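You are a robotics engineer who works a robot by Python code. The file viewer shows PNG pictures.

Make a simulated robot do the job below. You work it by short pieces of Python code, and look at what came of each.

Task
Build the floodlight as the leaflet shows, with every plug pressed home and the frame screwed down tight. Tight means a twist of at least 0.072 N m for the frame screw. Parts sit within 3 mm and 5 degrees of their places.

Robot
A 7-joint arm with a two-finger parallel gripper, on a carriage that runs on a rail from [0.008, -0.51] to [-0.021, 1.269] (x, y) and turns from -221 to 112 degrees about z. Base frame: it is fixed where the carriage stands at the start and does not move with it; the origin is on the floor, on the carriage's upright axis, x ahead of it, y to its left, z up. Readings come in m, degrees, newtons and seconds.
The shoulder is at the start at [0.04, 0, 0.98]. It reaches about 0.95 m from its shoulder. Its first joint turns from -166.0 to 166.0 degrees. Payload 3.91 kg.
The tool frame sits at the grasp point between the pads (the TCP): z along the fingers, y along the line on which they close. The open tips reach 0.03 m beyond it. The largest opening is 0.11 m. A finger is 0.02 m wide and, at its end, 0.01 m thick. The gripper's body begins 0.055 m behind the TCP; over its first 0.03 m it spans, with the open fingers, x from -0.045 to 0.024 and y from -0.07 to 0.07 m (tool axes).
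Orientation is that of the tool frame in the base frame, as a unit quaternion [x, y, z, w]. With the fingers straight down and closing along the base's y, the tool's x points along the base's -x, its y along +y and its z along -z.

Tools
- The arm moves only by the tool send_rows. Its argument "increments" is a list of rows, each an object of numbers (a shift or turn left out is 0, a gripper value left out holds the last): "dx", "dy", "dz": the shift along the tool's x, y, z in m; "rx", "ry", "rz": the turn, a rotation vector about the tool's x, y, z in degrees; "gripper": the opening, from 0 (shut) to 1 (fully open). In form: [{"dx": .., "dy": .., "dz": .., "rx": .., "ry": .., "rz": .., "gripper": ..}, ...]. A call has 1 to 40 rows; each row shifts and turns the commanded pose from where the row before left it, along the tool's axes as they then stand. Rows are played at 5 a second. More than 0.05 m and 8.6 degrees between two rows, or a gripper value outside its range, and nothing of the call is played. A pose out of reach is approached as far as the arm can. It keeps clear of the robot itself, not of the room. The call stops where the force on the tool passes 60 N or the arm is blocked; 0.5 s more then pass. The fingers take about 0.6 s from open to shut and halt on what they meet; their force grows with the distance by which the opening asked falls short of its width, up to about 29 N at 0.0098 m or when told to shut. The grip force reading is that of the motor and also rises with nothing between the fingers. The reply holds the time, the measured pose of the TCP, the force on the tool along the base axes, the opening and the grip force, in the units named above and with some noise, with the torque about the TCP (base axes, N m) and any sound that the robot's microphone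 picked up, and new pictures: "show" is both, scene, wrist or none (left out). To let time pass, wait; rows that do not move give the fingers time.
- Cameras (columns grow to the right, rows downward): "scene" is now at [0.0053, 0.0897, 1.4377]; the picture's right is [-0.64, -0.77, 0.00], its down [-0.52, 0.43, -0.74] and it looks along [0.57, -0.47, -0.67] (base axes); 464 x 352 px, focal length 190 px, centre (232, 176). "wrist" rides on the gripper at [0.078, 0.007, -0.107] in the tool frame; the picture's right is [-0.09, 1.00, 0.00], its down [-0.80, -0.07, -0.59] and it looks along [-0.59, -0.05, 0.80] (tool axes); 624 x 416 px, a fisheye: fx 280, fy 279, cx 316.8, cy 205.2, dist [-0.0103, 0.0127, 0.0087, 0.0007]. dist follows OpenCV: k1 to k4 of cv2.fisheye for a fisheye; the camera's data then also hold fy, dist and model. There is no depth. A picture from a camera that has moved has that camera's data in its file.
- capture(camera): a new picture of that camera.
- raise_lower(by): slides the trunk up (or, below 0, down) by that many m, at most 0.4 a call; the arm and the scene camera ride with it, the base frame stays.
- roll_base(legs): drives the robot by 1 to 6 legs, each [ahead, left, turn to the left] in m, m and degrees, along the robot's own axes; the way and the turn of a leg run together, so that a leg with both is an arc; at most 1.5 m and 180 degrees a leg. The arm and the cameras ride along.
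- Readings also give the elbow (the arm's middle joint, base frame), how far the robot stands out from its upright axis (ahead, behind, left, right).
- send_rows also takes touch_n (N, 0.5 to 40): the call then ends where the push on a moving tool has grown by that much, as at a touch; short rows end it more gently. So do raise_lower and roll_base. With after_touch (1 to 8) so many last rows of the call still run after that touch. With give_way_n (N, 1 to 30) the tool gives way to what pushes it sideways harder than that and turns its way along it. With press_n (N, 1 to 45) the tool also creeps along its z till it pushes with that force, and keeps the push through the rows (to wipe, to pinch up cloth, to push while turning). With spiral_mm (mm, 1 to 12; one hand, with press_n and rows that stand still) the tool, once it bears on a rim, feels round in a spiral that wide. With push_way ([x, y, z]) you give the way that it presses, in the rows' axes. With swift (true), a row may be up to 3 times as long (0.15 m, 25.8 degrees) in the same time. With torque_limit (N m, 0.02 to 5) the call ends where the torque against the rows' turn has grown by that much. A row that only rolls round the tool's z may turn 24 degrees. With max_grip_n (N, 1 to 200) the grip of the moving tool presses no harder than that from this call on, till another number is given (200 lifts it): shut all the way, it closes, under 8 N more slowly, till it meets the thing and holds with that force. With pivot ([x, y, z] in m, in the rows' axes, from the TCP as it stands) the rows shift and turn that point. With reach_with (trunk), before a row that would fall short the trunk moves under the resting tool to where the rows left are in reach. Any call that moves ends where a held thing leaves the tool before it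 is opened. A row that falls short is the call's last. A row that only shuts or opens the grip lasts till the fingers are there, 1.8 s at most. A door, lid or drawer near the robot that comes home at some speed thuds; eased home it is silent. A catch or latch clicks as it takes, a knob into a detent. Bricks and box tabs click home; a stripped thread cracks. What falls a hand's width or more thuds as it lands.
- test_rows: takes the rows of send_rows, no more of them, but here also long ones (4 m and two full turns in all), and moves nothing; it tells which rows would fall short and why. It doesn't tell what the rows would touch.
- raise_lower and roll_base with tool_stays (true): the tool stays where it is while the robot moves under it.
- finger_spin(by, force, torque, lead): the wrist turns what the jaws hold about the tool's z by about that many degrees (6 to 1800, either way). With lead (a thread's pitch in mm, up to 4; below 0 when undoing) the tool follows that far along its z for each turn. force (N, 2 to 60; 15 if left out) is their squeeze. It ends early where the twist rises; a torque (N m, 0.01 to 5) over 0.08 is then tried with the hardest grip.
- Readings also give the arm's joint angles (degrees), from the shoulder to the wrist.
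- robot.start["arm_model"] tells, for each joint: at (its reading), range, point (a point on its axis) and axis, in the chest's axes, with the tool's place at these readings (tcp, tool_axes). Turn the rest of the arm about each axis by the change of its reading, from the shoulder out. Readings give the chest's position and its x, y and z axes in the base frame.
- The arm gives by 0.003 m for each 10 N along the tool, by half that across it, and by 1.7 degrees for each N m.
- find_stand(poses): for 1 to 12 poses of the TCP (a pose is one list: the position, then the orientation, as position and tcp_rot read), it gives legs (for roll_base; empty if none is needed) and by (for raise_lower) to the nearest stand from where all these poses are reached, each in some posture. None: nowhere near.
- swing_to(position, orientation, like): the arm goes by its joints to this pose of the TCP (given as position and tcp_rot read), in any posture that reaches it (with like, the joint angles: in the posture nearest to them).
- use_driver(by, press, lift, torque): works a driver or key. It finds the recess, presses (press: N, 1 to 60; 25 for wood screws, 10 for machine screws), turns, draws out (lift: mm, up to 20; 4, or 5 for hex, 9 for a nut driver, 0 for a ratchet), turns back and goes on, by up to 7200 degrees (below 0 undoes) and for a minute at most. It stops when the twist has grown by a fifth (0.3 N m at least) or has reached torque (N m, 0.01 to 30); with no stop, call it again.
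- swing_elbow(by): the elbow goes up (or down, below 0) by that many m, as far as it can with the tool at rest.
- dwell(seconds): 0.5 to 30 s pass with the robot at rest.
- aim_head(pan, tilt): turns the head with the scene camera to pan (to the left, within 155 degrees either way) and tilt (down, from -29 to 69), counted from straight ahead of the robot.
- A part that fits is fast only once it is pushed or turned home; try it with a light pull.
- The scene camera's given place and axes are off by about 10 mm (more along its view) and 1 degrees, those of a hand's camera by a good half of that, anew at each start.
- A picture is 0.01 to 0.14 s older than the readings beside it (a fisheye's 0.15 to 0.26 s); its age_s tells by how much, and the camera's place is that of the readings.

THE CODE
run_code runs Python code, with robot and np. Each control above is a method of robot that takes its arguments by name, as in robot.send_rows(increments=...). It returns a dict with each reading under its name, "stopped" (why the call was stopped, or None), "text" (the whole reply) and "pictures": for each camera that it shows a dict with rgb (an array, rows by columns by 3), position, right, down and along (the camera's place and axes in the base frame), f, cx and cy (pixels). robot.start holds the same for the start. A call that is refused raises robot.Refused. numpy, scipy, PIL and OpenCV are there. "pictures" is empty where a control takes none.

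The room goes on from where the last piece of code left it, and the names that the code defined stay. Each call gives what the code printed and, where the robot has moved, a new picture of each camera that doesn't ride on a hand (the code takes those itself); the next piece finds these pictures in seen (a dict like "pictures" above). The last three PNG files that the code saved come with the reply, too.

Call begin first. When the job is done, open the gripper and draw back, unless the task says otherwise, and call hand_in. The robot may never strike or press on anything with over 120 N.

Request:
begin()

```text
The code runs in /workdir/runs/start0.
time: 0.0
position: [0.2164, -0.3517, 1.0632]
tcp_rot: [-0.001, 1.0, 0.0, 0.0]
ft_force: [0.0, 0.6, 0.2]
moment: [0.0, 0.01, -0.02]
grip_width: 0.1103
finger_force: 0.1
joint angles: [52.8, 1.0, -10.7, 109.7, 0.2, 69.3, -63.5]
elbow: [0.0638, -0.0389, 1.3589]
trunk travel left (down, up): [-0.425, 0.165]
robot x, y, heading: [-0.0001, 0.0027, -0.1]
stands out: [0.269, 0.209, 1.481, 0.722]
chest position: [0.0004, 0.0005, 0.981]
chest axes: [[1.0, 0.0, 0.0], [0.0, 1.0, 0.0], [0.0, 0.0, 1.0]]
head pan, tilt: [-39.6, 42.3]
at 0 s; pictures: scene
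```

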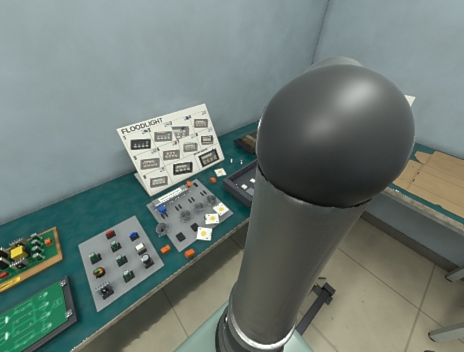

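```python
import pprint
from PIL import Image
s=robot.start
for k,v in s.items():
    if k!='pictures': print(k, v)
r=robot.capture(camera='wrist')
print(r.keys()); print(r['text'])
for k,v in r['pictures'].items():
    print(k,{a:b for a,b in v.items() if a!='rgb'})
Image.fromarray(r['pictures']['wrist']['rgb']).resize((1248,832),Image.LANCZOS).save('w.png')
r=robot.capture(camera='scene')
print({a:b for a,b in r['pictures']['scene'].items() if a!='rgb'})
Image.fromarray(r['pictures']['scene']['rgb']).resize((464*3,352*3),Image.LANCZOS).save('s.png')
```

```text
stopped None
text time: 0.0
position: [0.2164, -0.3517, 1.0632]
tcp_rot: [-0.001, 1.0, 0.0, 0.0]
ft_force: [0.0, 0.6, 0.2]
moment: [0.0, 0.01, -0.02]
grip_width: 0.1103
finger_force: 0.1
joint angles: [52.8, 1.0, -10.7, 109.7, 0.2, 69.3, -63.5]
elbow: [0.0638, -0.0389, 1.3589]
trunk travel left (down, up): [-0.425, 0.165]
robot x, y, heading: [-0.0001, 0.0027, -0.1]
stands out: [0.269, 0.209, 1.481, 0.722]
chest position: [0.0004, 0.0005, 0.981]
chest axes: [[1.0, 0.0, 0.0], [0.0, 1.0, 0.0], [0.0, 0.0, 1.0]]
head pan, tilt: [-39.6, 42.3]
time 0.0
position [0.2164, -0.3517, 1.0632]
tcp_rot [-0.001, 1.0, 0.0, 0.0]
ft_force [0.0, 0.6, 0.2]
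moment [0.0, 0.01, -0.02]
grip_width 0.1103
finger_force 0.1
joint angles [52.8, 1.0, -10.7, 109.7, 0.2, 69.3, -63.5]
elbow [0.0638, -0.0389, 1.3589]
trunk travel left (down, up) [-0.425, 0.165]
robot x, y, heading [-0.0001, 0.0027, -0.1]
stands out [0.269, 0.209, 1.481, 0.722]
chest position [0.0004, 0.0005, 0.981]
chest axes [[1.0, 0.0, 0.0], [0.0, 1.0, 0.0], [0.0, 0.0, 1.0]]
head pan, tilt [-39.6, 42.3]
arm_model {'at': [52.76, 0.98, -10.72, 109.71, 0.19, 69.33, -63.54], 'range': [[-164.0, 164.0], [-84.0, 118.0], [-147.0, 147.0], [2.0, 147.0], [-164.0, 164.0], [-115.0, 115.0], [-172.0, 172.0]], 'point': [[0.04, 0.0, -0.16], [0.04, 0.0, 0.0], [0.0412, -0.0015, 0.114], [0.0608, -0.039, 0.3793], [0.1149, -0.1474, 0.374], [0.217, -0.3524, 0.2876], [0.217, -0.3524, 0.2176]], 'axis': [[0.0, 0.0, -1.0], [0.7961, 0.6052, 0.0], [0.0103, -0.0136, 0.9999], [0.8947, 0.4467, -0.0032], [0.4169, -0.8376, -0.3529], [0.8952, 0.4456, 0.0], [0.0, 0.0, -1.0]], 'slides': [False, False, False, False, False, False, False], 'tcp': [0.217, -0.3524, 0.0826], 'tool_axes': [[-1.0, -0.0001, 0.0], [-0.0001, 1.0, 0.0], [0.0, 0.0, -1.0]]}
dict_keys(['stopped', 'text', 'taken', 'pictures'])
taken
wrist {'position': array([ 0.14  , -0.3463,  1.1683]), 'right': array([ 8.730e-02,  9.962e-01, -3.000e-04]), 'down': array([ 0.8006, -0.07  ,  0.5951]), 'along': array([ 0.5928, -0.0522, -0.8036]), 'f': 280.0, 'cx': 316.8, 'cy': 205.2, 'fy': 279.0, 'dist': array([-0.0103,  0.0127,  0.0087,  0.0007]), 'model': 'fisheye', 'age_s': 0.172}
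{'position': array([0.0053, 0.0897, 1.4377]), 'right': array([-0.6378, -0.7702,  0.    ]), 'down': array([-0.5186,  0.4294, -0.7394]), 'along': array([ 0.5695, -0.4716, -0.6733]), 'f': 190.2, 'cx': 232.0, 'cy': 176.0, 'age_s': 0.017}
at 0 s; pictures: w.png, s.png
```

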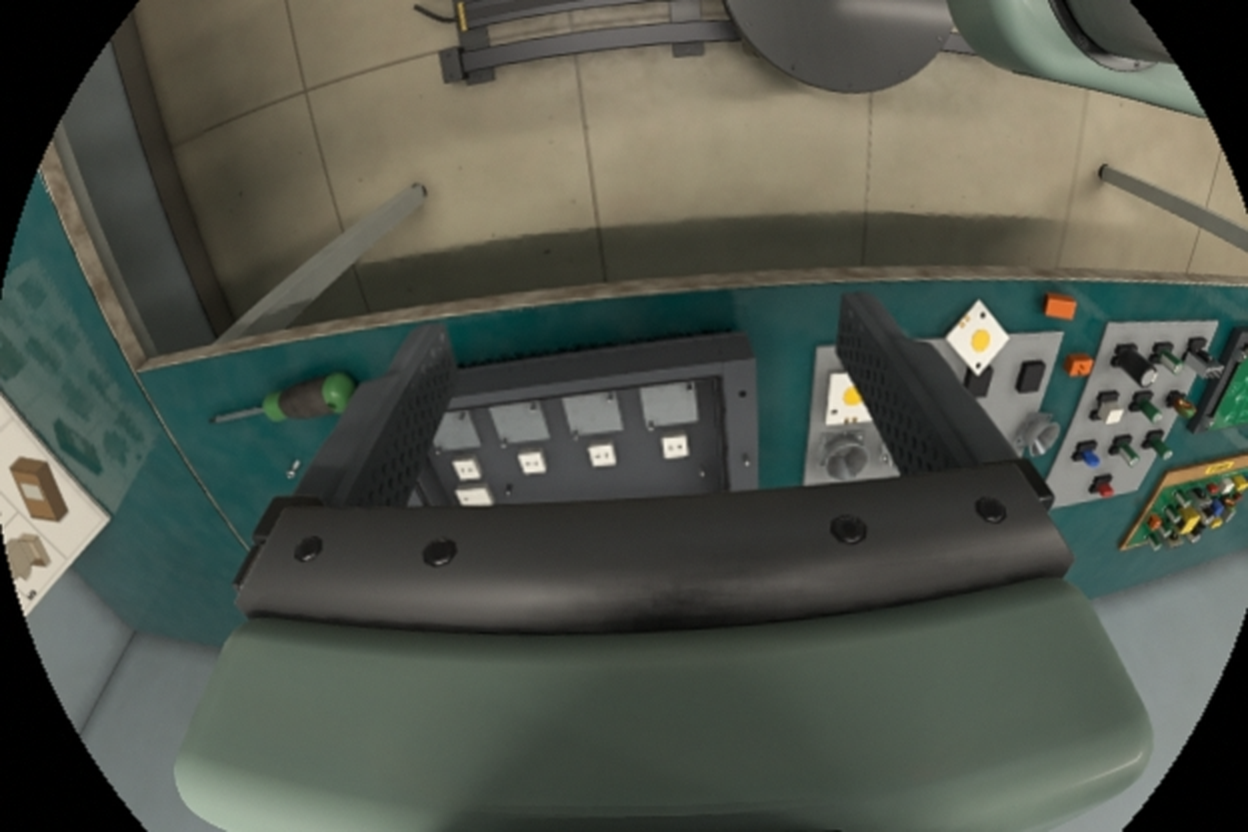

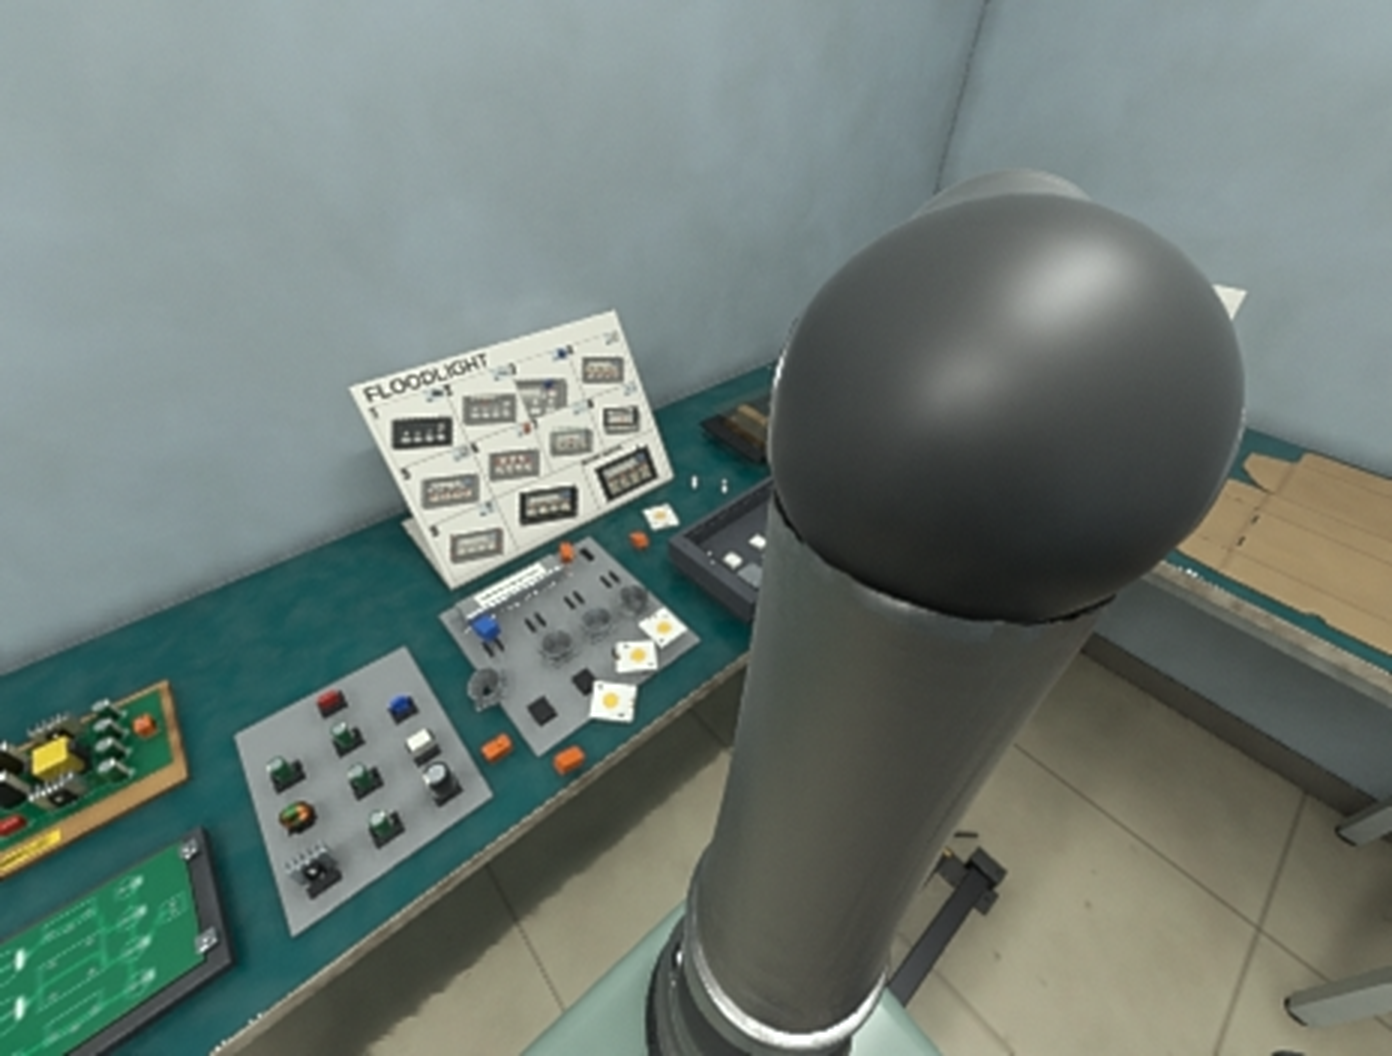

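```python
import cv2, pickle, time
from scipy.spatial.transform import Rotation as Rot
from scipy.optimize import least_squares
np.set_printoptions(precision=4,suppress=True,linewidth=160)
ST={'last':robot.start}
def ray(p,uv):
    uv=np.atleast_2d(np.array(uv,float))
    if p.get('model')=='fisheye':
        x=(uv[:,0]-p['cx'])/p['f']; y=(uv[:,1]-p['cy'])/p['fy']
        td=np.hypot(x,y); th=td.copy(); k=p['dist']
        for i in range(10):
            f=th*(1+k[0]*th**2+k[1]*th**4+k[2]*th**6+k[3]*th**8)-td
            df=1+3*k[0]*th**2+5*k[1]*th**4+7*k[2]*th**6+9*k[3]*th**8
            th-=f/df
        s=np.sin(th)/np.maximum(td,1e-9)
        d=np.stack([x*s,y*s,np.cos(th)],1)
    else:
        d=np.stack([(uv[:,0]-p['cx'])/p['f'],(uv[:,1]-p['cy'])/p['f'],np.ones(len(uv))],1)
        d/=np.linalg.norm(d,axis=1)[:,None]
    M=np.stack([p['right'],p['down'],p['along']])
    return d@M
def proj(p,X):
    X=np.array(X,float); sh=X.shape; X=X.reshape(-1,3)
    M=np.stack([p['right'],p['down'],p['along']])
    c=(X-p['position'])@M.T
    if p.get('model')=='fisheye':
        r=np.hypot(c[:,0],c[:,1]); th=np.arctan2(r,c[:,2]); k=p['dist']
        td=th*(1+k[0]*th**2+k[1]*th**4+k[2]*th**6+k[3]*th**8)
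        s=td/np.maximum(r,1e-12)
        o=np.stack([p['cx']+p['f']*c[:,0]*s,p['cy']+p['fy']*c[:,1]*s],1)
    else:
        o=np.stack([p['cx']+p['f']*c[:,0]/c[:,2],p['cy']+p['f']*c[:,1]/c[:,2]],1)
    return o.reshape(sh[:-1]+(2,))
def onz(p,uv,z):
    d=ray(p,uv); t=(z-p['position'][2])/d[:,2]
    o=p['position']+d*t[:,None]
    return o[0] if np.ndim(uv)==1 else o
def tri(obs):
    A=np.zeros((3,3));b=np.zeros(3)
    for p,uv in obs:
        d=ray(p,uv)[0];P=np.eye(3)-np.outer(d,d);A+=P;b+=P@p['position']
    X=np.linalg.solve(A,b)
    return X,[np.round(proj(p,X)-np.array(uv),1) for p,uv in obs]
w0=robot.capture(camera='wrist')['pictures']['wrist']; s0=robot.capture(camera='scene')['pictures']['scene']
for a,b in [((981,340),(612,701)),((1060,305),(569,760)),((1079,365),(496,748)),((852,396),(664,627)),((1087,452),(401,705))]:
    print(tri([(w0,np.array(a)/2),(s0,np.array(b)/3)]))
```

```text
(array([ 0.3606, -0.0707,  0.8055]), [array([0. , 0.7]), array([0.2, 0.3])])
(array([0.3271, 0.0086, 0.8075]), [array([0. , 1.1]), array([0.3, 0.5])])
(array([0.3956, 0.066 , 0.8024]), [array([0. , 1.2]), array([0.3, 0.6])])
(array([ 0.4085, -0.1879,  0.8078]), [array([-0. ,  0.8]), array([0.2, 0.3])])
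(array([0.5131, 0.1317, 0.8094]), [array([-0.1,  2.1]), array([0.5, 1.2])])
at 0 s; pictures: none, as the robot has not moved
```

```python
for uv in [(452,590),(677,478),(405,523),(538,755),(700,640),(585,537),(440,615),(670,560),(750,620),(700,425),(760,460)]:
    print(uv,onz(s0,np.array(uv)/3,0.795))
for uv in [(755,340),(455,365),(215,418),(345,392),(293,468),(145,370),(1100,280)]:
    print(uv,onz(w0,np.array(uv)/2,0.80))
def upd(r):
    if 'position' in r: ST['last']=r
    return r
def pose():
    r=ST['last']; return np.array(r['position'],float),Rot.from_quat(r['tcp_rot'])
def brief(r):
    print('t',r.get('time'),'pos',r.get('position'),'q',r.get('tcp_rot'),'F',r.get('ft_force'),'M',r.get('moment'),'w',r.get('grip_width'),'gf',r.get('finger_force'),'stop:',r.get('stopped'))
    known=('time','position','tcp_rot','ft_force','moment','grip_width','finger_force','joint angles','elbow','trunk travel','robot x','stands out','chest','head pan')
    for l in r['text'].split('\n'):
        if l.strip() and not l.startswith(known): print('  >>',l)
def mkrows(p0,R0,p1,R1,step=0.04,ang=7.5,grip=None,n=None):
    rv=(R0.inv()*R1).as_rotvec(); d=np.array(p1)-p0
    if n is None: n=max(1,int(np.ceil(np.linalg.norm(d)/step-1e-9)),int(np.ceil(np.degrees(np.linalg.norm(rv))/ang-1e-9)))
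    rows=[];R=R0
    for i in range(n):
        t=R.inv().apply(d/n); a=np.degrees(rv/n)
        row=dict(dx=float(t[0]),dy=float(t[1]),dz=float(t[2]),rx=float(a[0]),ry=float(a[1]),rz=float(a[2]))
        if grip is not None: row['gripper']=float(grip)
        rows.append(row); R=R*Rot.from_rotvec(rv/n)
    return rows
RD=Rot.from_quat([0,1,0,0])
def Rdown(yaw=0,tilt=0):
    # yaw about base z; tilt>0 swings the fingertips toward the (yawed) +x
    return Rot.from_euler('z',yaw,degrees=True)*Rot.from_euler('y',-tilt,degrees=True)*RD
print(Rdown(0,20).as_matrix())
p,R=pose()
print(robot.test_rows(increments=mkrows(p,R,[0.5,-0.18,1.0],Rdown(0,30)))['text'])
```

```text
(452, 590) [0.6755 0.0082 0.795 ]
(677, 478) [ 0.6772 -0.4211  0.795 ]
(405, 523) [0.8721 0.0101 0.795 ]
(538, 755) [0.3639 0.0316 0.795 ]
(700, 640) [ 0.3691 -0.2187  0.795 ]
(585, 537) [ 0.6484 -0.2059  0.795 ]
(440, 615) [0.6403 0.0402 0.795 ]
(670, 560) [ 0.5174 -0.2811  0.795 ]
(750, 620) [ 0.3504 -0.2957  0.795 ]
(700, 425) [ 0.7895 -0.5705  0.795 ]
(760, 460) [ 0.6201 -0.5793  0.795 ]
(755, 340) [ 0.3529 -0.272   0.8   ]
(455, 365) [ 0.354  -0.5086  0.8   ]
(215, 418) [ 0.3839 -0.8     0.8   ]
(345, 392) [ 0.3695 -0.621   0.8   ]
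(293, 468) [ 0.4551 -0.7276  0.8   ]
(145, 370) [ 0.3153 -0.871   0.8   ]
(1100, 280) [0.3029 0.0583 0.8   ]
[[-0.9397  0.      0.342 ]
 [ 0.      1.      0.    ]
 [-0.342   0.     -0.9397]]
every row is in reach
at 0 s; pictures: scene
```

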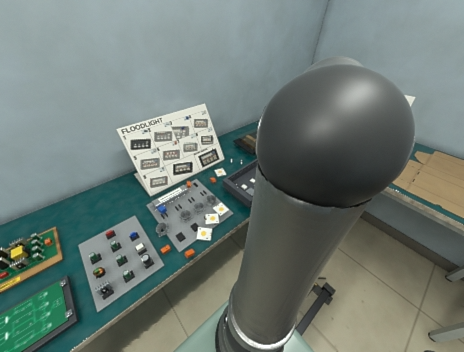

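```python
CMD={'p':None,'R':None}
def send(rows,**kw):
    r=None
    for i in range(0,len(rows),40):
        r=upd(robot.send_rows(increments=rows[i:i+40],**kw))
        if r['stopped']: break
    return r
def goto(p1,R1=None,step=0.04,ang=7.5,grip=None,verbose=True,**kw):
    p0,R0=pose()
    if R1 is None: R1=R0
    r=send(mkrows(p0,R0,np.array(p1,float),R1,step,ang,grip),**kw)
    if verbose or r['stopped']: brief(r)
    return r
PICS={}
def snap(name=None,scale=2,wait=0.5,cam='wrist',save=True):
    if wait: upd(robot.dwell(seconds=wait))
    p=robot.capture(camera=cam)['pictures'][cam]
    p['tcp']=pose()
    if name:
        PICS[name]=p
        if save:
            im=Image.fromarray(p['rgb']); im.resize((im.width*scale,im.height*scale),Image.LANCZOS).save(name+'.png')
    return p
goto([0.48,-0.21,1.06],Rdown(0,45))
p=snap('l0')
```

```text
t 2.1 pos [0.48, -0.2122, 1.0588] q [0.003, 0.924, -0.001, 0.382] F [0.4, -0.3, -0.8] M [-0.04, 0.02, -0.02] w 0.1103 gf 0.1 stop: None
  >> joints allow a turn about the tool's z of: [250.0, -90.0]
at 3 s; pictures: scene, l0.png
```

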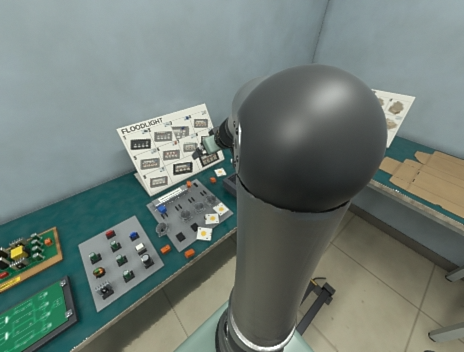

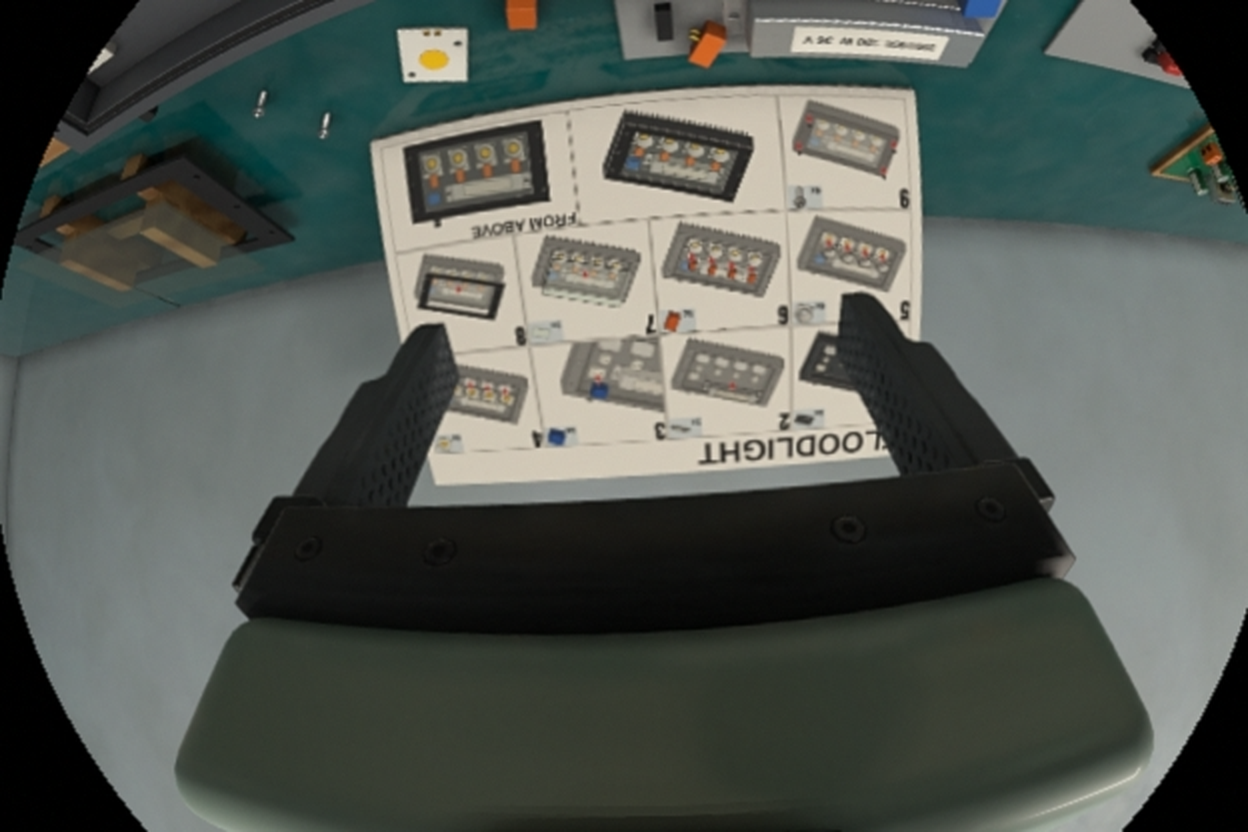

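```python
l0=PICS['l0']
BL,e=tri([(l0,np.array((914,88))/2),(s0,np.array((452,590))/3)]);print(BL,e)
BR,e=tri([(l0,np.array((371,142))/2),(s0,np.array((677,478))/3)]);print(BR,e)
TR,e=tri([(l0,np.array((436,485))/2),(s0,np.array((614,310))/3)]);print(TR,e)
def rectify(p,O,U,V,W,H,res,interp=cv2.INTER_CUBIC):
    u=(np.arange(int(W/res))+0.5)*res; v=(np.arange(int(H/res))+0.5)*res
    X=np.array(O)[None,None]+u[None,:,None]*np.array(U)[None,None]+v[:,None,None]*np.array(V)[None,None]
    m=proj(p,X).astype(np.float32)
    return cv2.remap(p['rgb'],m[...,0]-0.5,m[...,1]-0.5,interp)
U=(BR-BL);LW=np.linalg.norm(U);U/=LW; V=BR-TR; V-=U*(V@U); LH=np.linalg.norm(V);V/=LH
LO=BL-V*LH; LU,LV=U,V; LN=np.cross(LV,LU)
print(LW,LH,LU,LV,LN)
Image.fromarray(rectify(l0,LO,LU,LV,LW,LH,0.0003)).save('r.png')
```

```text
[0.6717 0.0086 0.7945] [array([-0.2,  1.8]), array([0.3, 0.6])]
[ 0.7149 -0.4486  0.761 ] [array([-0.3, -0.8]), array([-0.2, -0.2])]
[ 0.8346 -0.4196  1.061 ] [array([ 1.2, -0.5]), array([ 0.4, -0.2])]
0.46045161866838236 0.32182883359453046 [ 0.0939 -0.9929 -0.0727] [-0.3833  0.0313 -0.9231] [-0.9189 -0.1145  0.3776]
at 3 s; pictures: r.png
```

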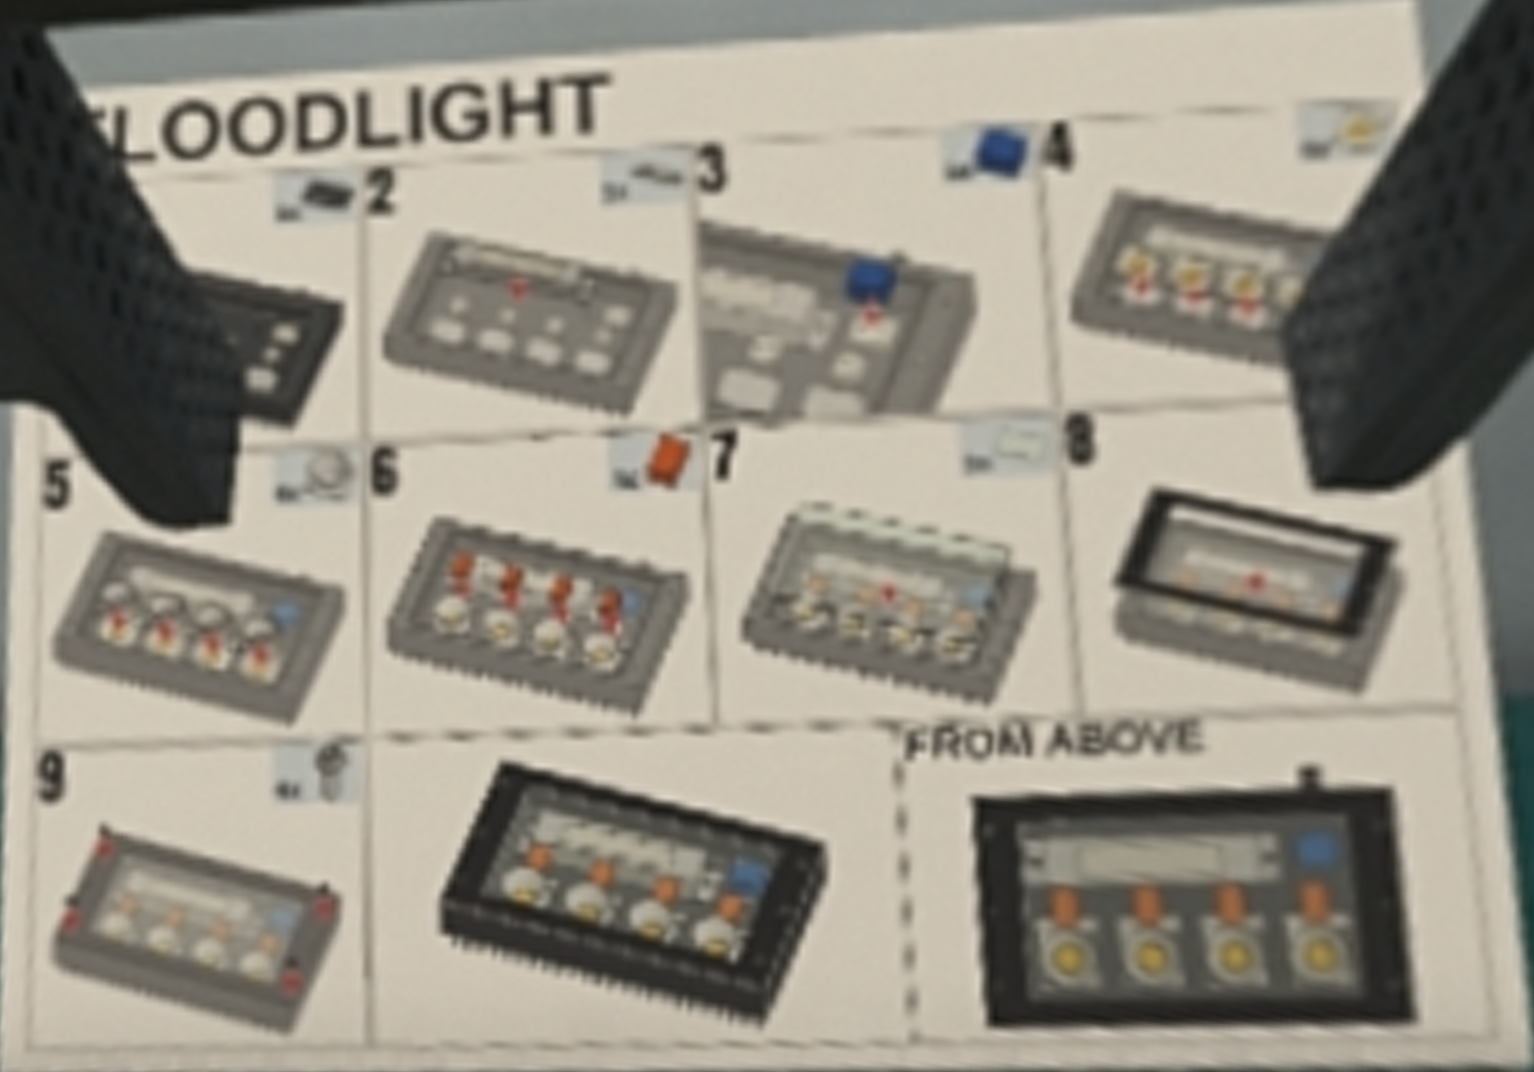

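```python
print(onz(l0,np.array((371,142))/2,0.795),onz(l0,np.array((914,88))/2,0.795))
goto([0.60,-0.11,1.02],Rdown(0,55))
p=snap('l1')
goto([0.60,-0.31,1.02],Rdown(0,55))
p=snap('l2')
```

```text
[ 0.6781 -0.4232  0.795 ] [0.6666 0.0068 0.795 ]
t 4.1 pos [0.5998, -0.1072, 1.0222] q [-0.001, 0.888, 0.002, 0.46] F [-0.5, -0.6, 0.5] M [-0.02, -0.01, 0.01] w 0.1103 gf 0.1 stop: None
  >> joints allow a turn about the tool's z of: [350.0, -50.0]
t 6.2 pos [0.6027, -0.3086, 1.0182] q [-0.003, 0.886, 0.001, 0.464] F [-0.6, 0.6, 0.4] M [-0.02, -0.02, -0.03] w 0.1103 gf 0.1 stop: None
  >> joints allow a turn about the tool's z of: [270.0, -70.0]
at 7 s; pictures: scene, l1.png, l2.png
```

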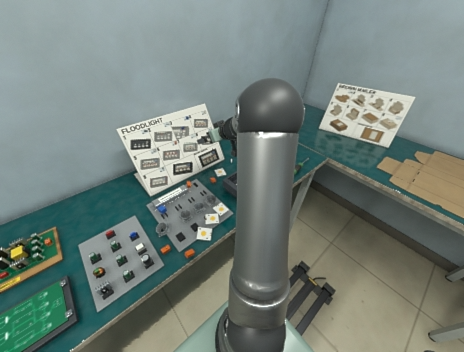

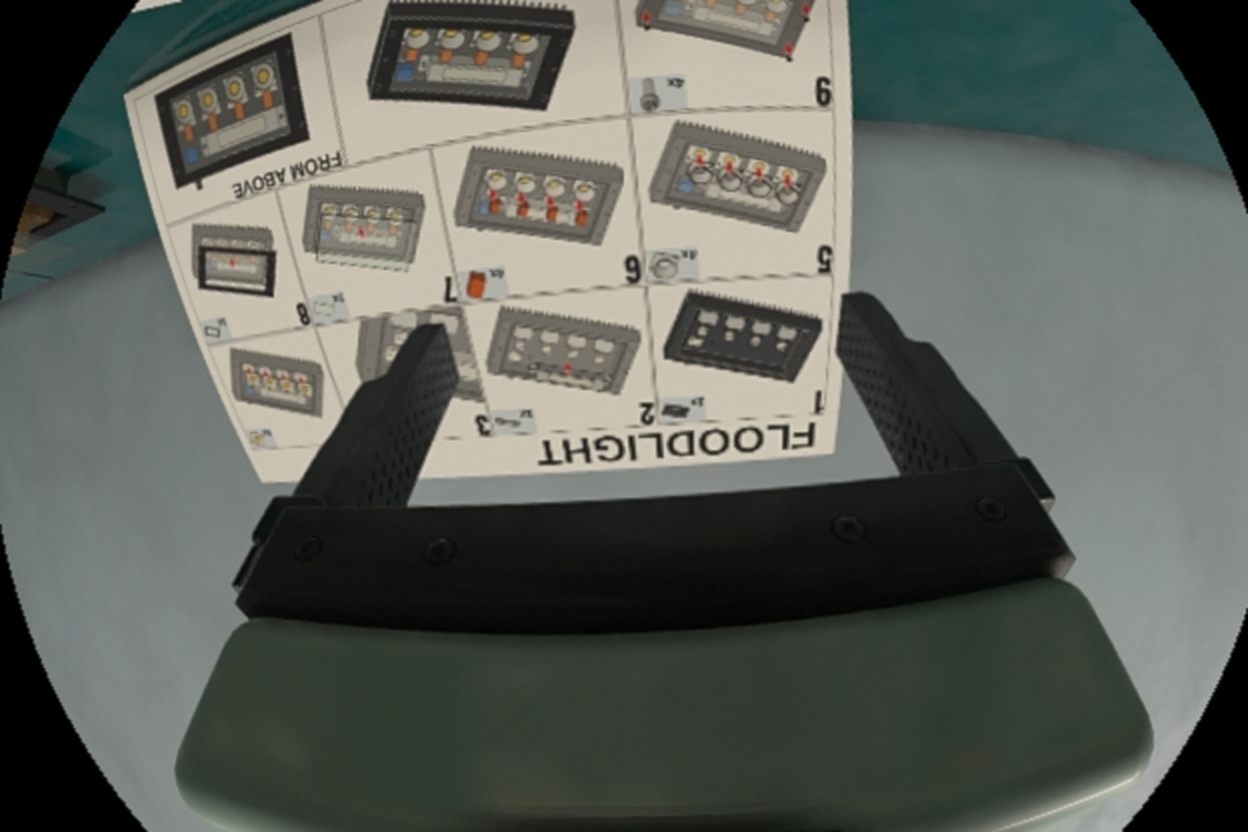

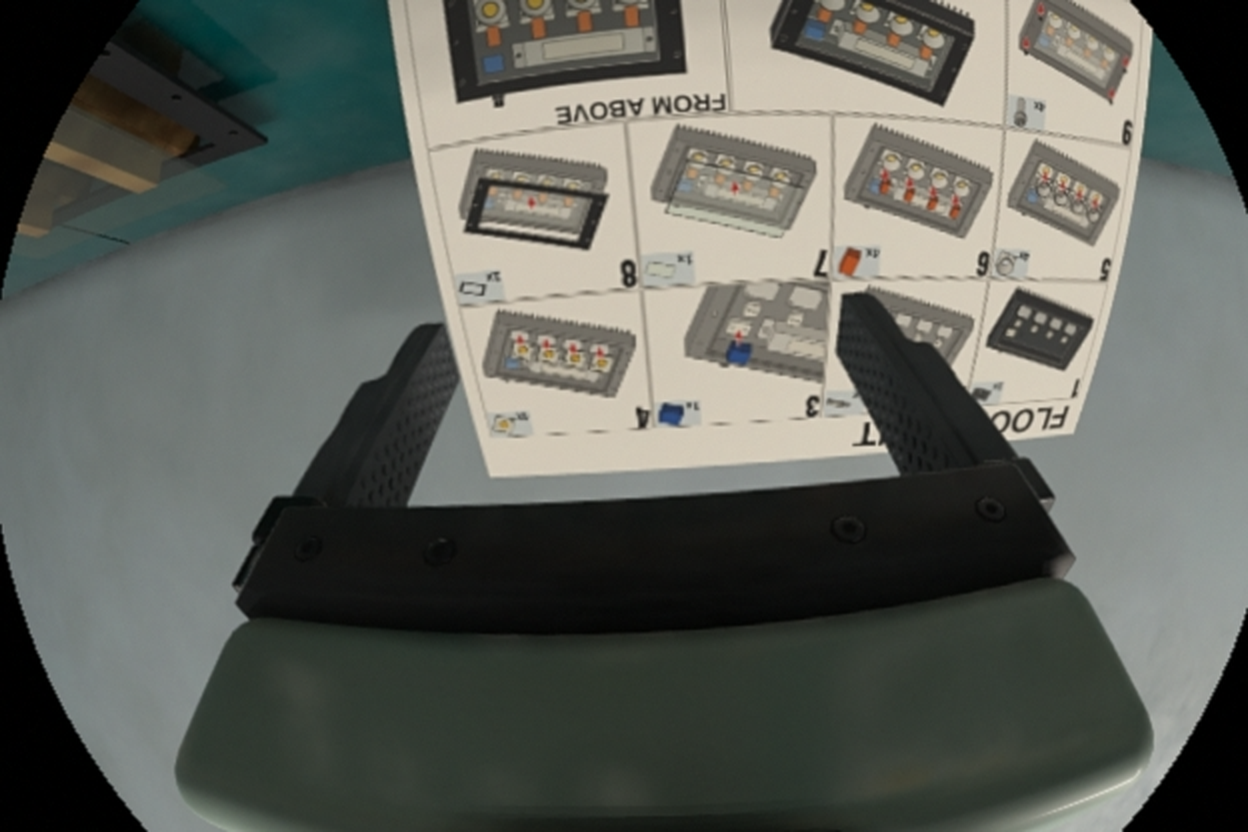

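```python
l1,l2=PICS['l1'],PICS['l2']
TL,e=tri([(l1,np.array((834,453))/2),(l2,np.array((1074,433))/2)]);print(TL,e)
TR,e=tri([(l1,np.array((262,482))/2),(l2,np.array((491,477))/2),(l0,np.array((436,485))/2)]);print(TR,e)
BR,e=tri([(l1,np.array((124,95))/2),(l0,np.array((371,142))/2)]);print(BR,e)
U=(TR-TL);LW=np.linalg.norm(U);U/=LW; V=BR-TR; V-=U*(V@U); LH=np.linalg.norm(V);V/=LH
LO=TL; LU,LV=U,V; LN=np.cross(LV,LU)
print(LW,LH,LU,LV,LN)
Image.fromarray(rectify(l1,LO,LU,LV,LW,LH,0.0003)).save('r1.png')
Image.fromarray(rectify(l2,LO,LU,LV,LW,LH,0.0003)).save('r2.png')
```

```text
[0.8095 0.0046 1.0634] [array([-0. ,  0.2]), array([ 0. , -0.2])]
[ 0.8184 -0.4144  1.0621] [array([-0.1,  0.1]), array([-0.1,  0.3]), array([ 0.3, -0.2])]
[ 0.6697 -0.4174  0.8027] [array([-0.1, -0.2]), array([0.1, 0.1])]
0.41908020282306224 0.29899906877760446 [ 0.0212 -0.9998 -0.0032] [-0.4975 -0.0078 -0.8674] [-0.8672 -0.02    0.4975]
at 7 s; pictures: r1.png, r2.png
```

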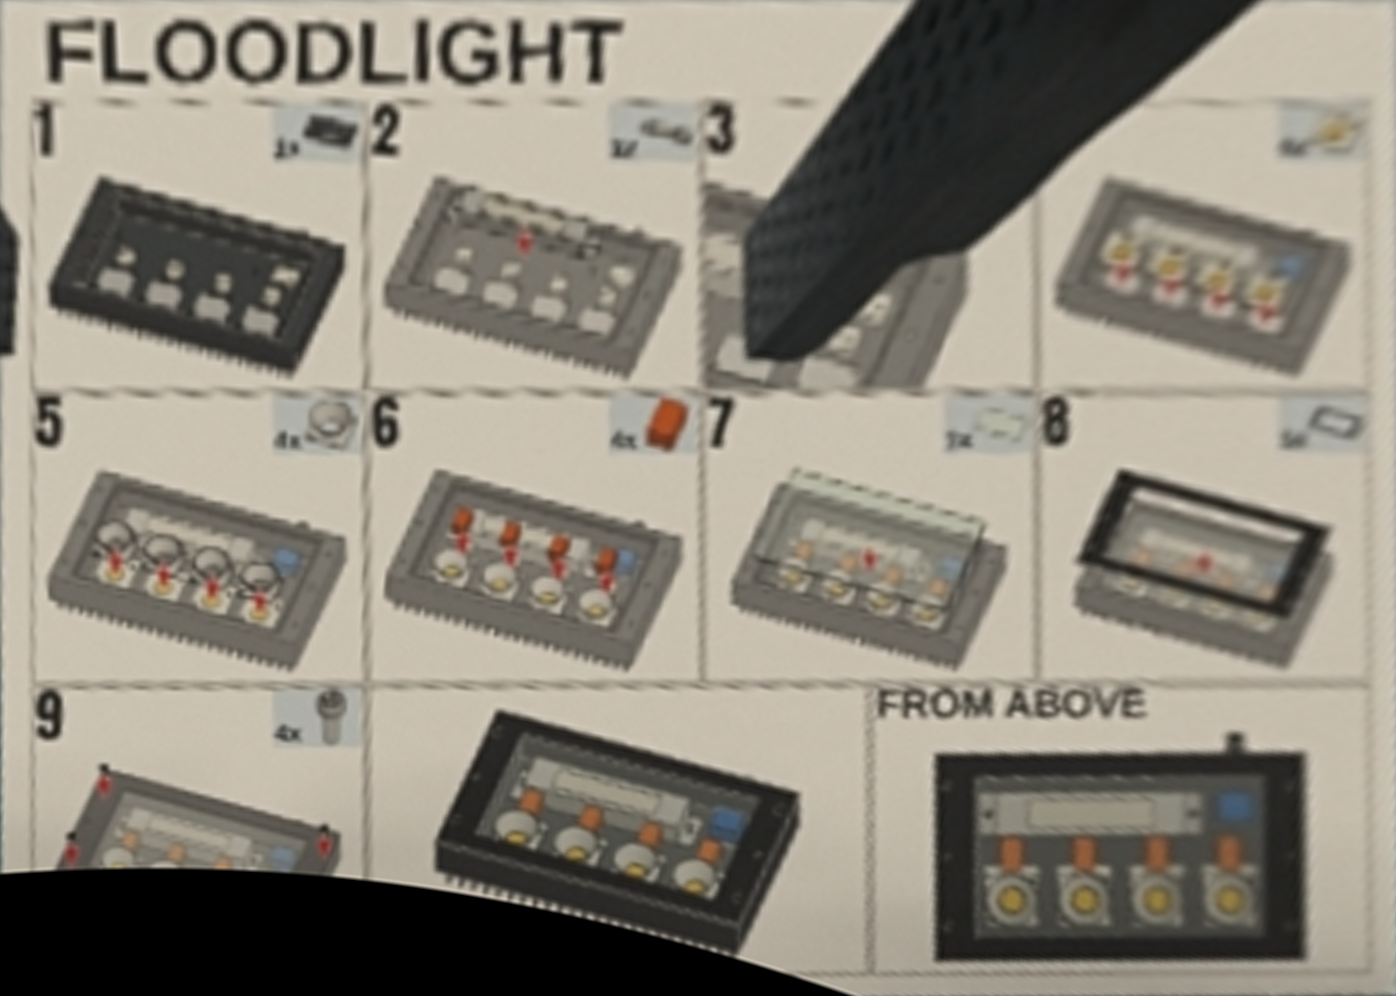

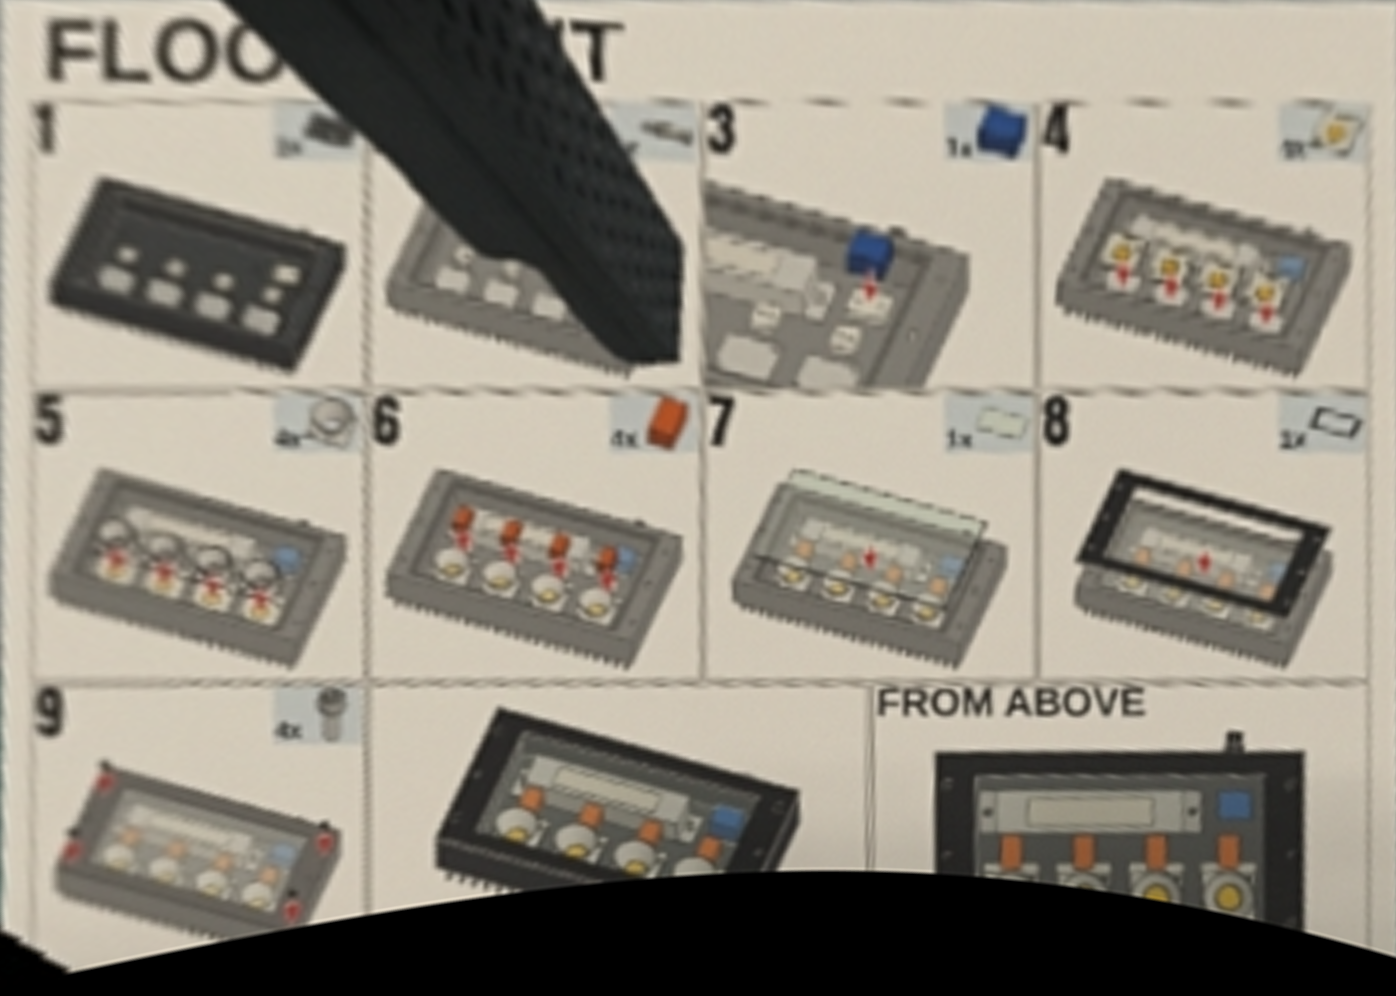

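```python
# camera pose in the tool frame (as given)
def cam_in_tool(p):
    P,R=p['tcp']; M=np.stack([p['right'],p['down'],p['along']],1)
    return R.inv().apply(p['position']-P), R.inv().as_matrix()@M
for k in ['l0','l1','l2']:
    print(cam_in_tool(PICS[k]))
CT,CM=cam_in_tool(l0)
def lview(u,v,tilt=52,clear=0.03):
    P=LO+LU*u+LV*v
    R=Rdown(1.2,tilt)
    tips=R.apply(np.array([[sx*0.01,sy*0.065,0.03] for sx in(-1,1) for sy in (-1,1)])-CT)
    d=clear-(tips@LN).min()
    cam=P+LN*d
    return cam-R.apply(CT),R,d
for uv in [(0.36,0.07),(0.26,0.07),(0.12,0.07),(0.07,0.16),(0.17,0.16),(0.33,0.25),(0.17,0.25)]:
    print(uv,lview(*uv)[0],lview(*uv)[2])
```

```text
(array([ 0.077 ,  0.0063, -0.107 ]), array([[-0.088 , -0.8022, -0.5905],
       [ 0.9961, -0.0712, -0.0515],
       [-0.0008, -0.5928,  0.8053]]))
(array([ 0.0769,  0.0069, -0.1069]), array([[-0.0867, -0.802 , -0.5911],
       [ 0.9962, -0.0708, -0.0501],
       [-0.0016, -0.5932,  0.8051]]))
(array([ 0.0775,  0.0065, -0.1059]), array([[-0.0874, -0.8013, -0.5918],
       [ 0.9961, -0.0704, -0.0518],
       [-0.0002, -0.594 ,  0.8044]]))
(0.36, 0.07) [ 0.7597 -0.3629  1.0849] 0.17805725583459572
(0.26, 0.07) [ 0.7576 -0.2629  1.0852] 0.17805725583459572
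(0.12, 0.07) [ 0.7546 -0.123   1.0856] 0.17805725583459572
(0.07, 0.16) [ 0.7088 -0.0737  1.0077] 0.17805725583459572
(0.17, 0.16) [ 0.7109 -0.1736  1.0074] 0.17805725583459572
(0.33, 0.25) [ 0.6695 -0.3343  0.9288] 0.17805725583459572
(0.17, 0.25) [ 0.6662 -0.1744  0.9293] 0.17805725583459572
at 7 s; pictures: none, as the robot has not moved
```

```python
outs=[]
for i,uv in enumerate([(0.36,0.07),(0.26,0.07),(0.15,0.07),(0.07,0.16),(0.17,0.16),(0.34,0.25)]):
    P,R,d=lview(*uv)
    goto(P,R,step=0.03,verbose=False)
    p=snap('lc%d'%i,save=False)
    outs.append(rectify(p,LO+LU*(uv[0]-0.06)+LV*(uv[1]-0.045),LU,LV,0.12,0.09,0.00015))
brief(ST['last'])
for j in range(3):
    Image.fromarray(np.hstack(outs[2*j:2*j+2])).save('r%d.png'%j)
```

```text
t 18.2 pos [0.6703, -0.3436, 0.9289] q [-0.01, 0.899, 0.005, 0.438] F [0.8, 0.7, 0.6] M [-0.01, 0.03, 0.02] w 0.1103 gf 0.1 stop: None
  >> mean force: [-0.31, -0.06, -0.37]
at 18 s; pictures: scene, r0.png, r1.png, r2.png
```

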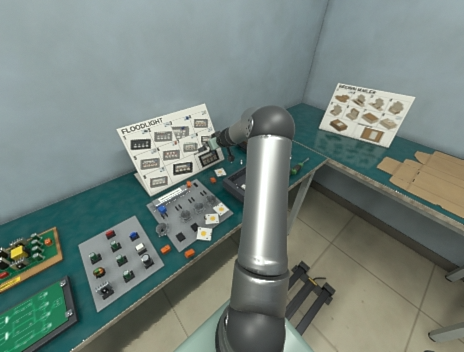

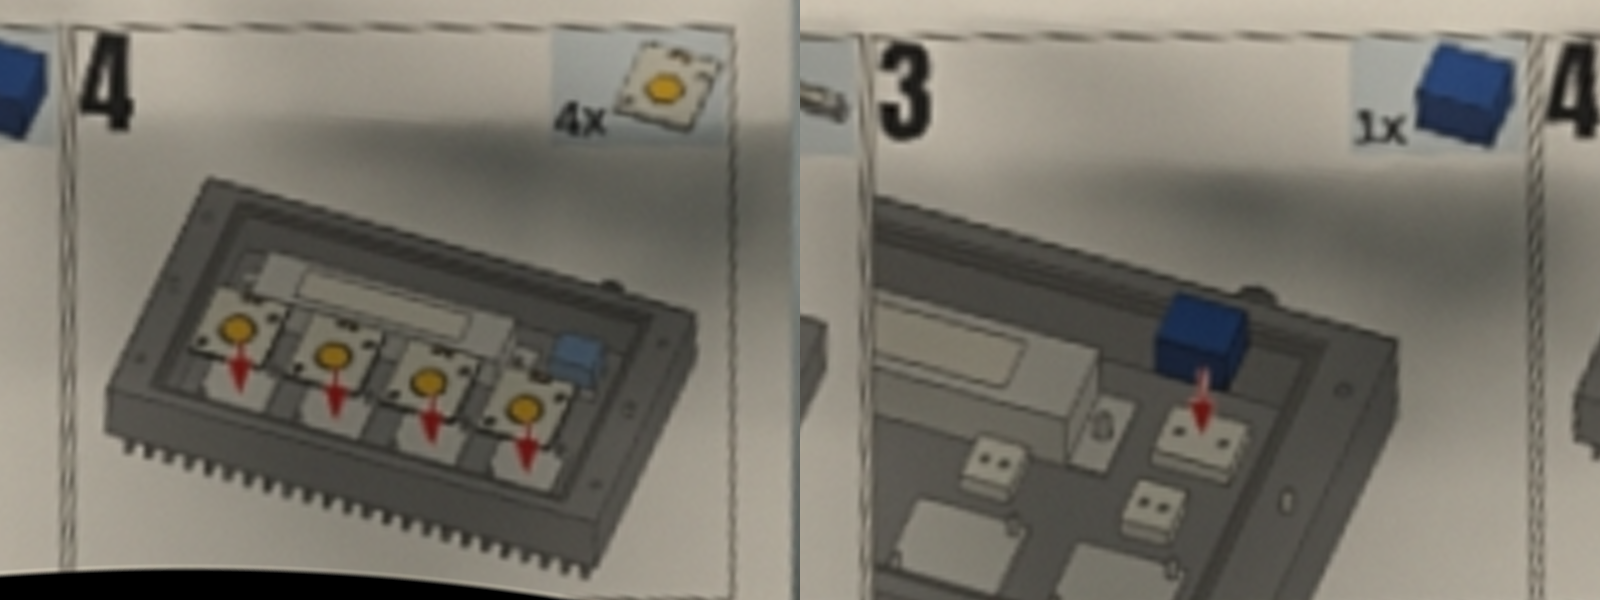

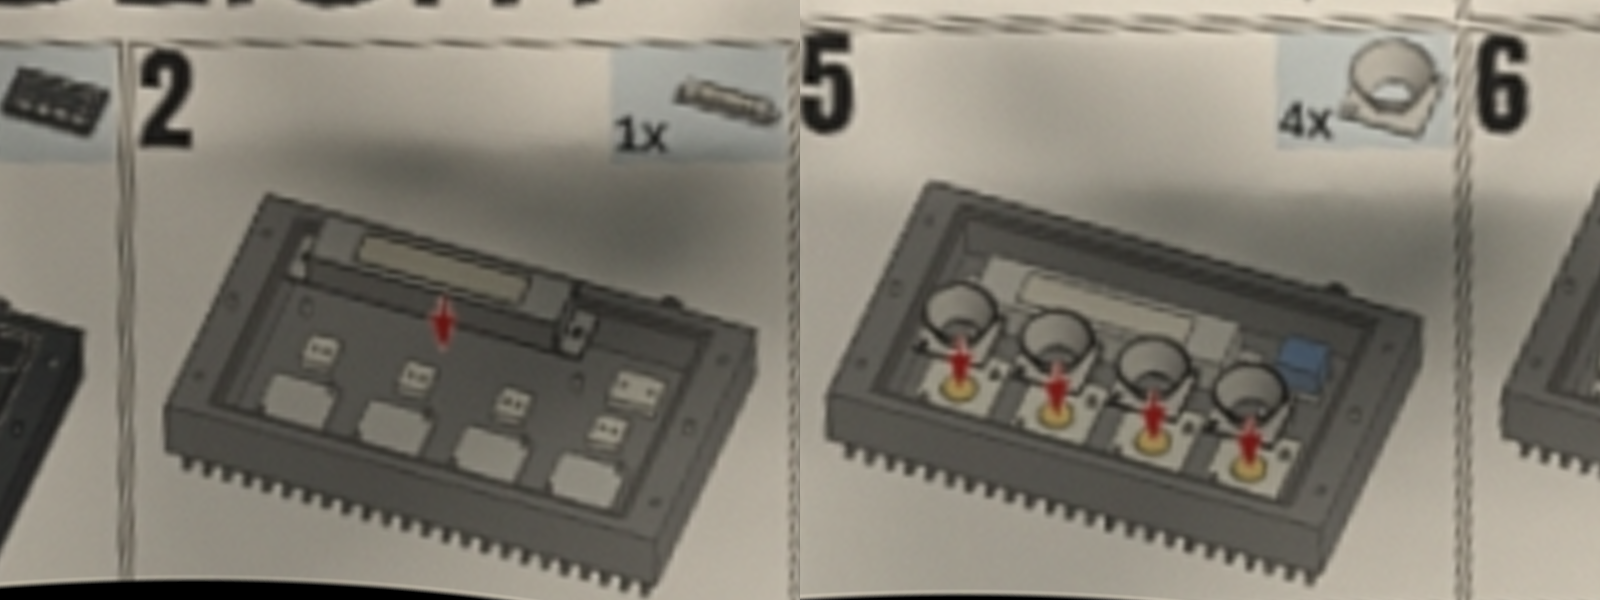

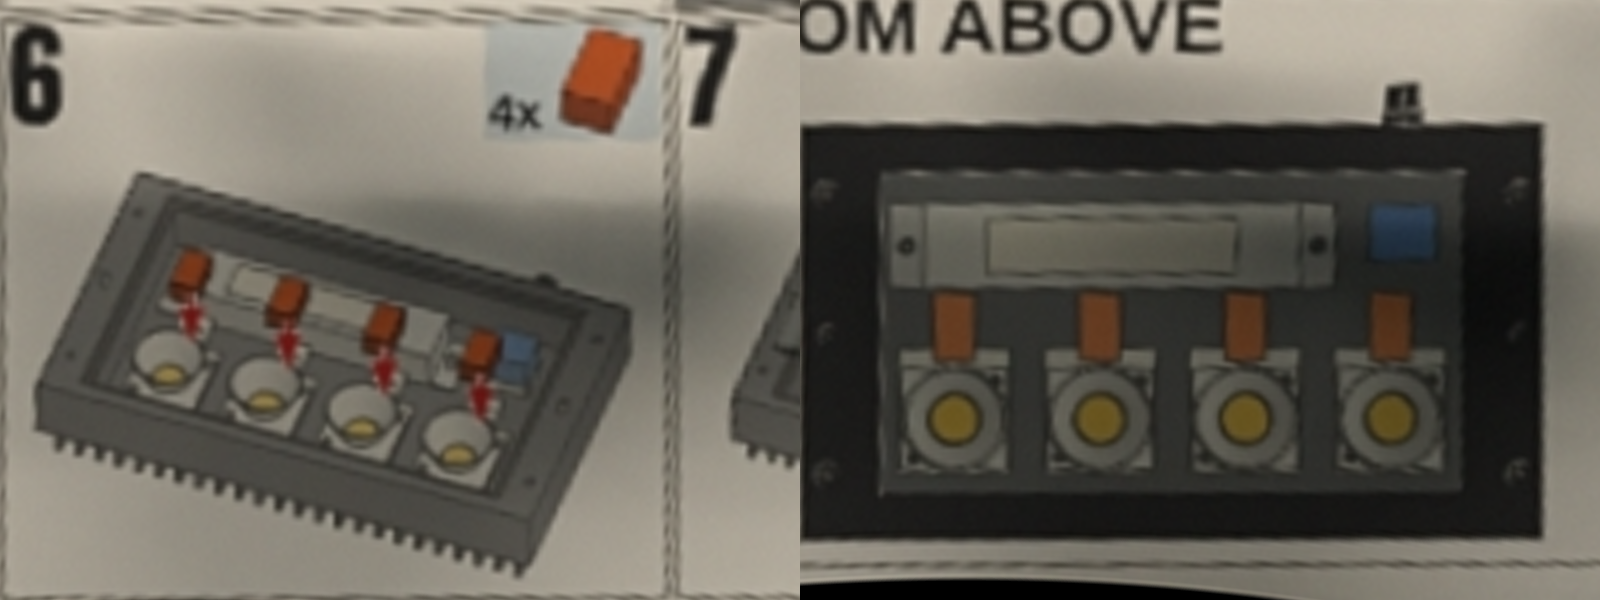

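```python
def camgo(cam,R,**kw):
    return goto(np.array(cam)-R.apply(CT),R,**kw)
def top(p,x0,x1,y0,y1,z,res=0.0003,grid=0.02):
    # picture with +x up and +y left
    im=rectify(p,[x1,y1,z],[0,-1,0],[-1,0,0],y1-y0,x1-x0,res).copy()
    if grid:
        for x in np.arange(np.ceil(x0/grid)*grid,x1,grid):
            v=int((x1-x)/res); cv2.line(im,(0,v),(12,v),(255,255,0),1); cv2.putText(im,'%.3f'%x,(14,v+4),0,0.4,(255,255,0),1)
        for y in np.arange(np.ceil(y0/grid)*grid,y1,grid):
            u=int((y1-y)/res); cv2.line(im,(u,0),(u,12),(255,255,0),1); cv2.putText(im,'%.3f'%y,(u-22,24),0,0.4,(255,255,0),1)
    return im
def save(im,n): Image.fromarray(im).save(n+'.png')
goto([0.55,-0.34,1.0],Rdown(0,30),verbose=False)
camgo([0.36,-0.08,1.08],Rdown(0,-10))
p=snap('t0')
save(top(p,0.29,0.62,-0.30,0.14,0.80,0.00035),'r0')
```

```text
t 21.6 pos [0.4146, -0.0852, 0.9624] q [0.001, 0.996, -0.002, -0.086] F [0.0, -0.3, -0.3] M [-0.01, 0.0, 0.02] w 0.1103 gf 0.1 stop: None
  >> joints allow a turn about the tool's z of: [190.0, -160.0]
at 22 s; pictures: scene, t0.png, r0.png
```

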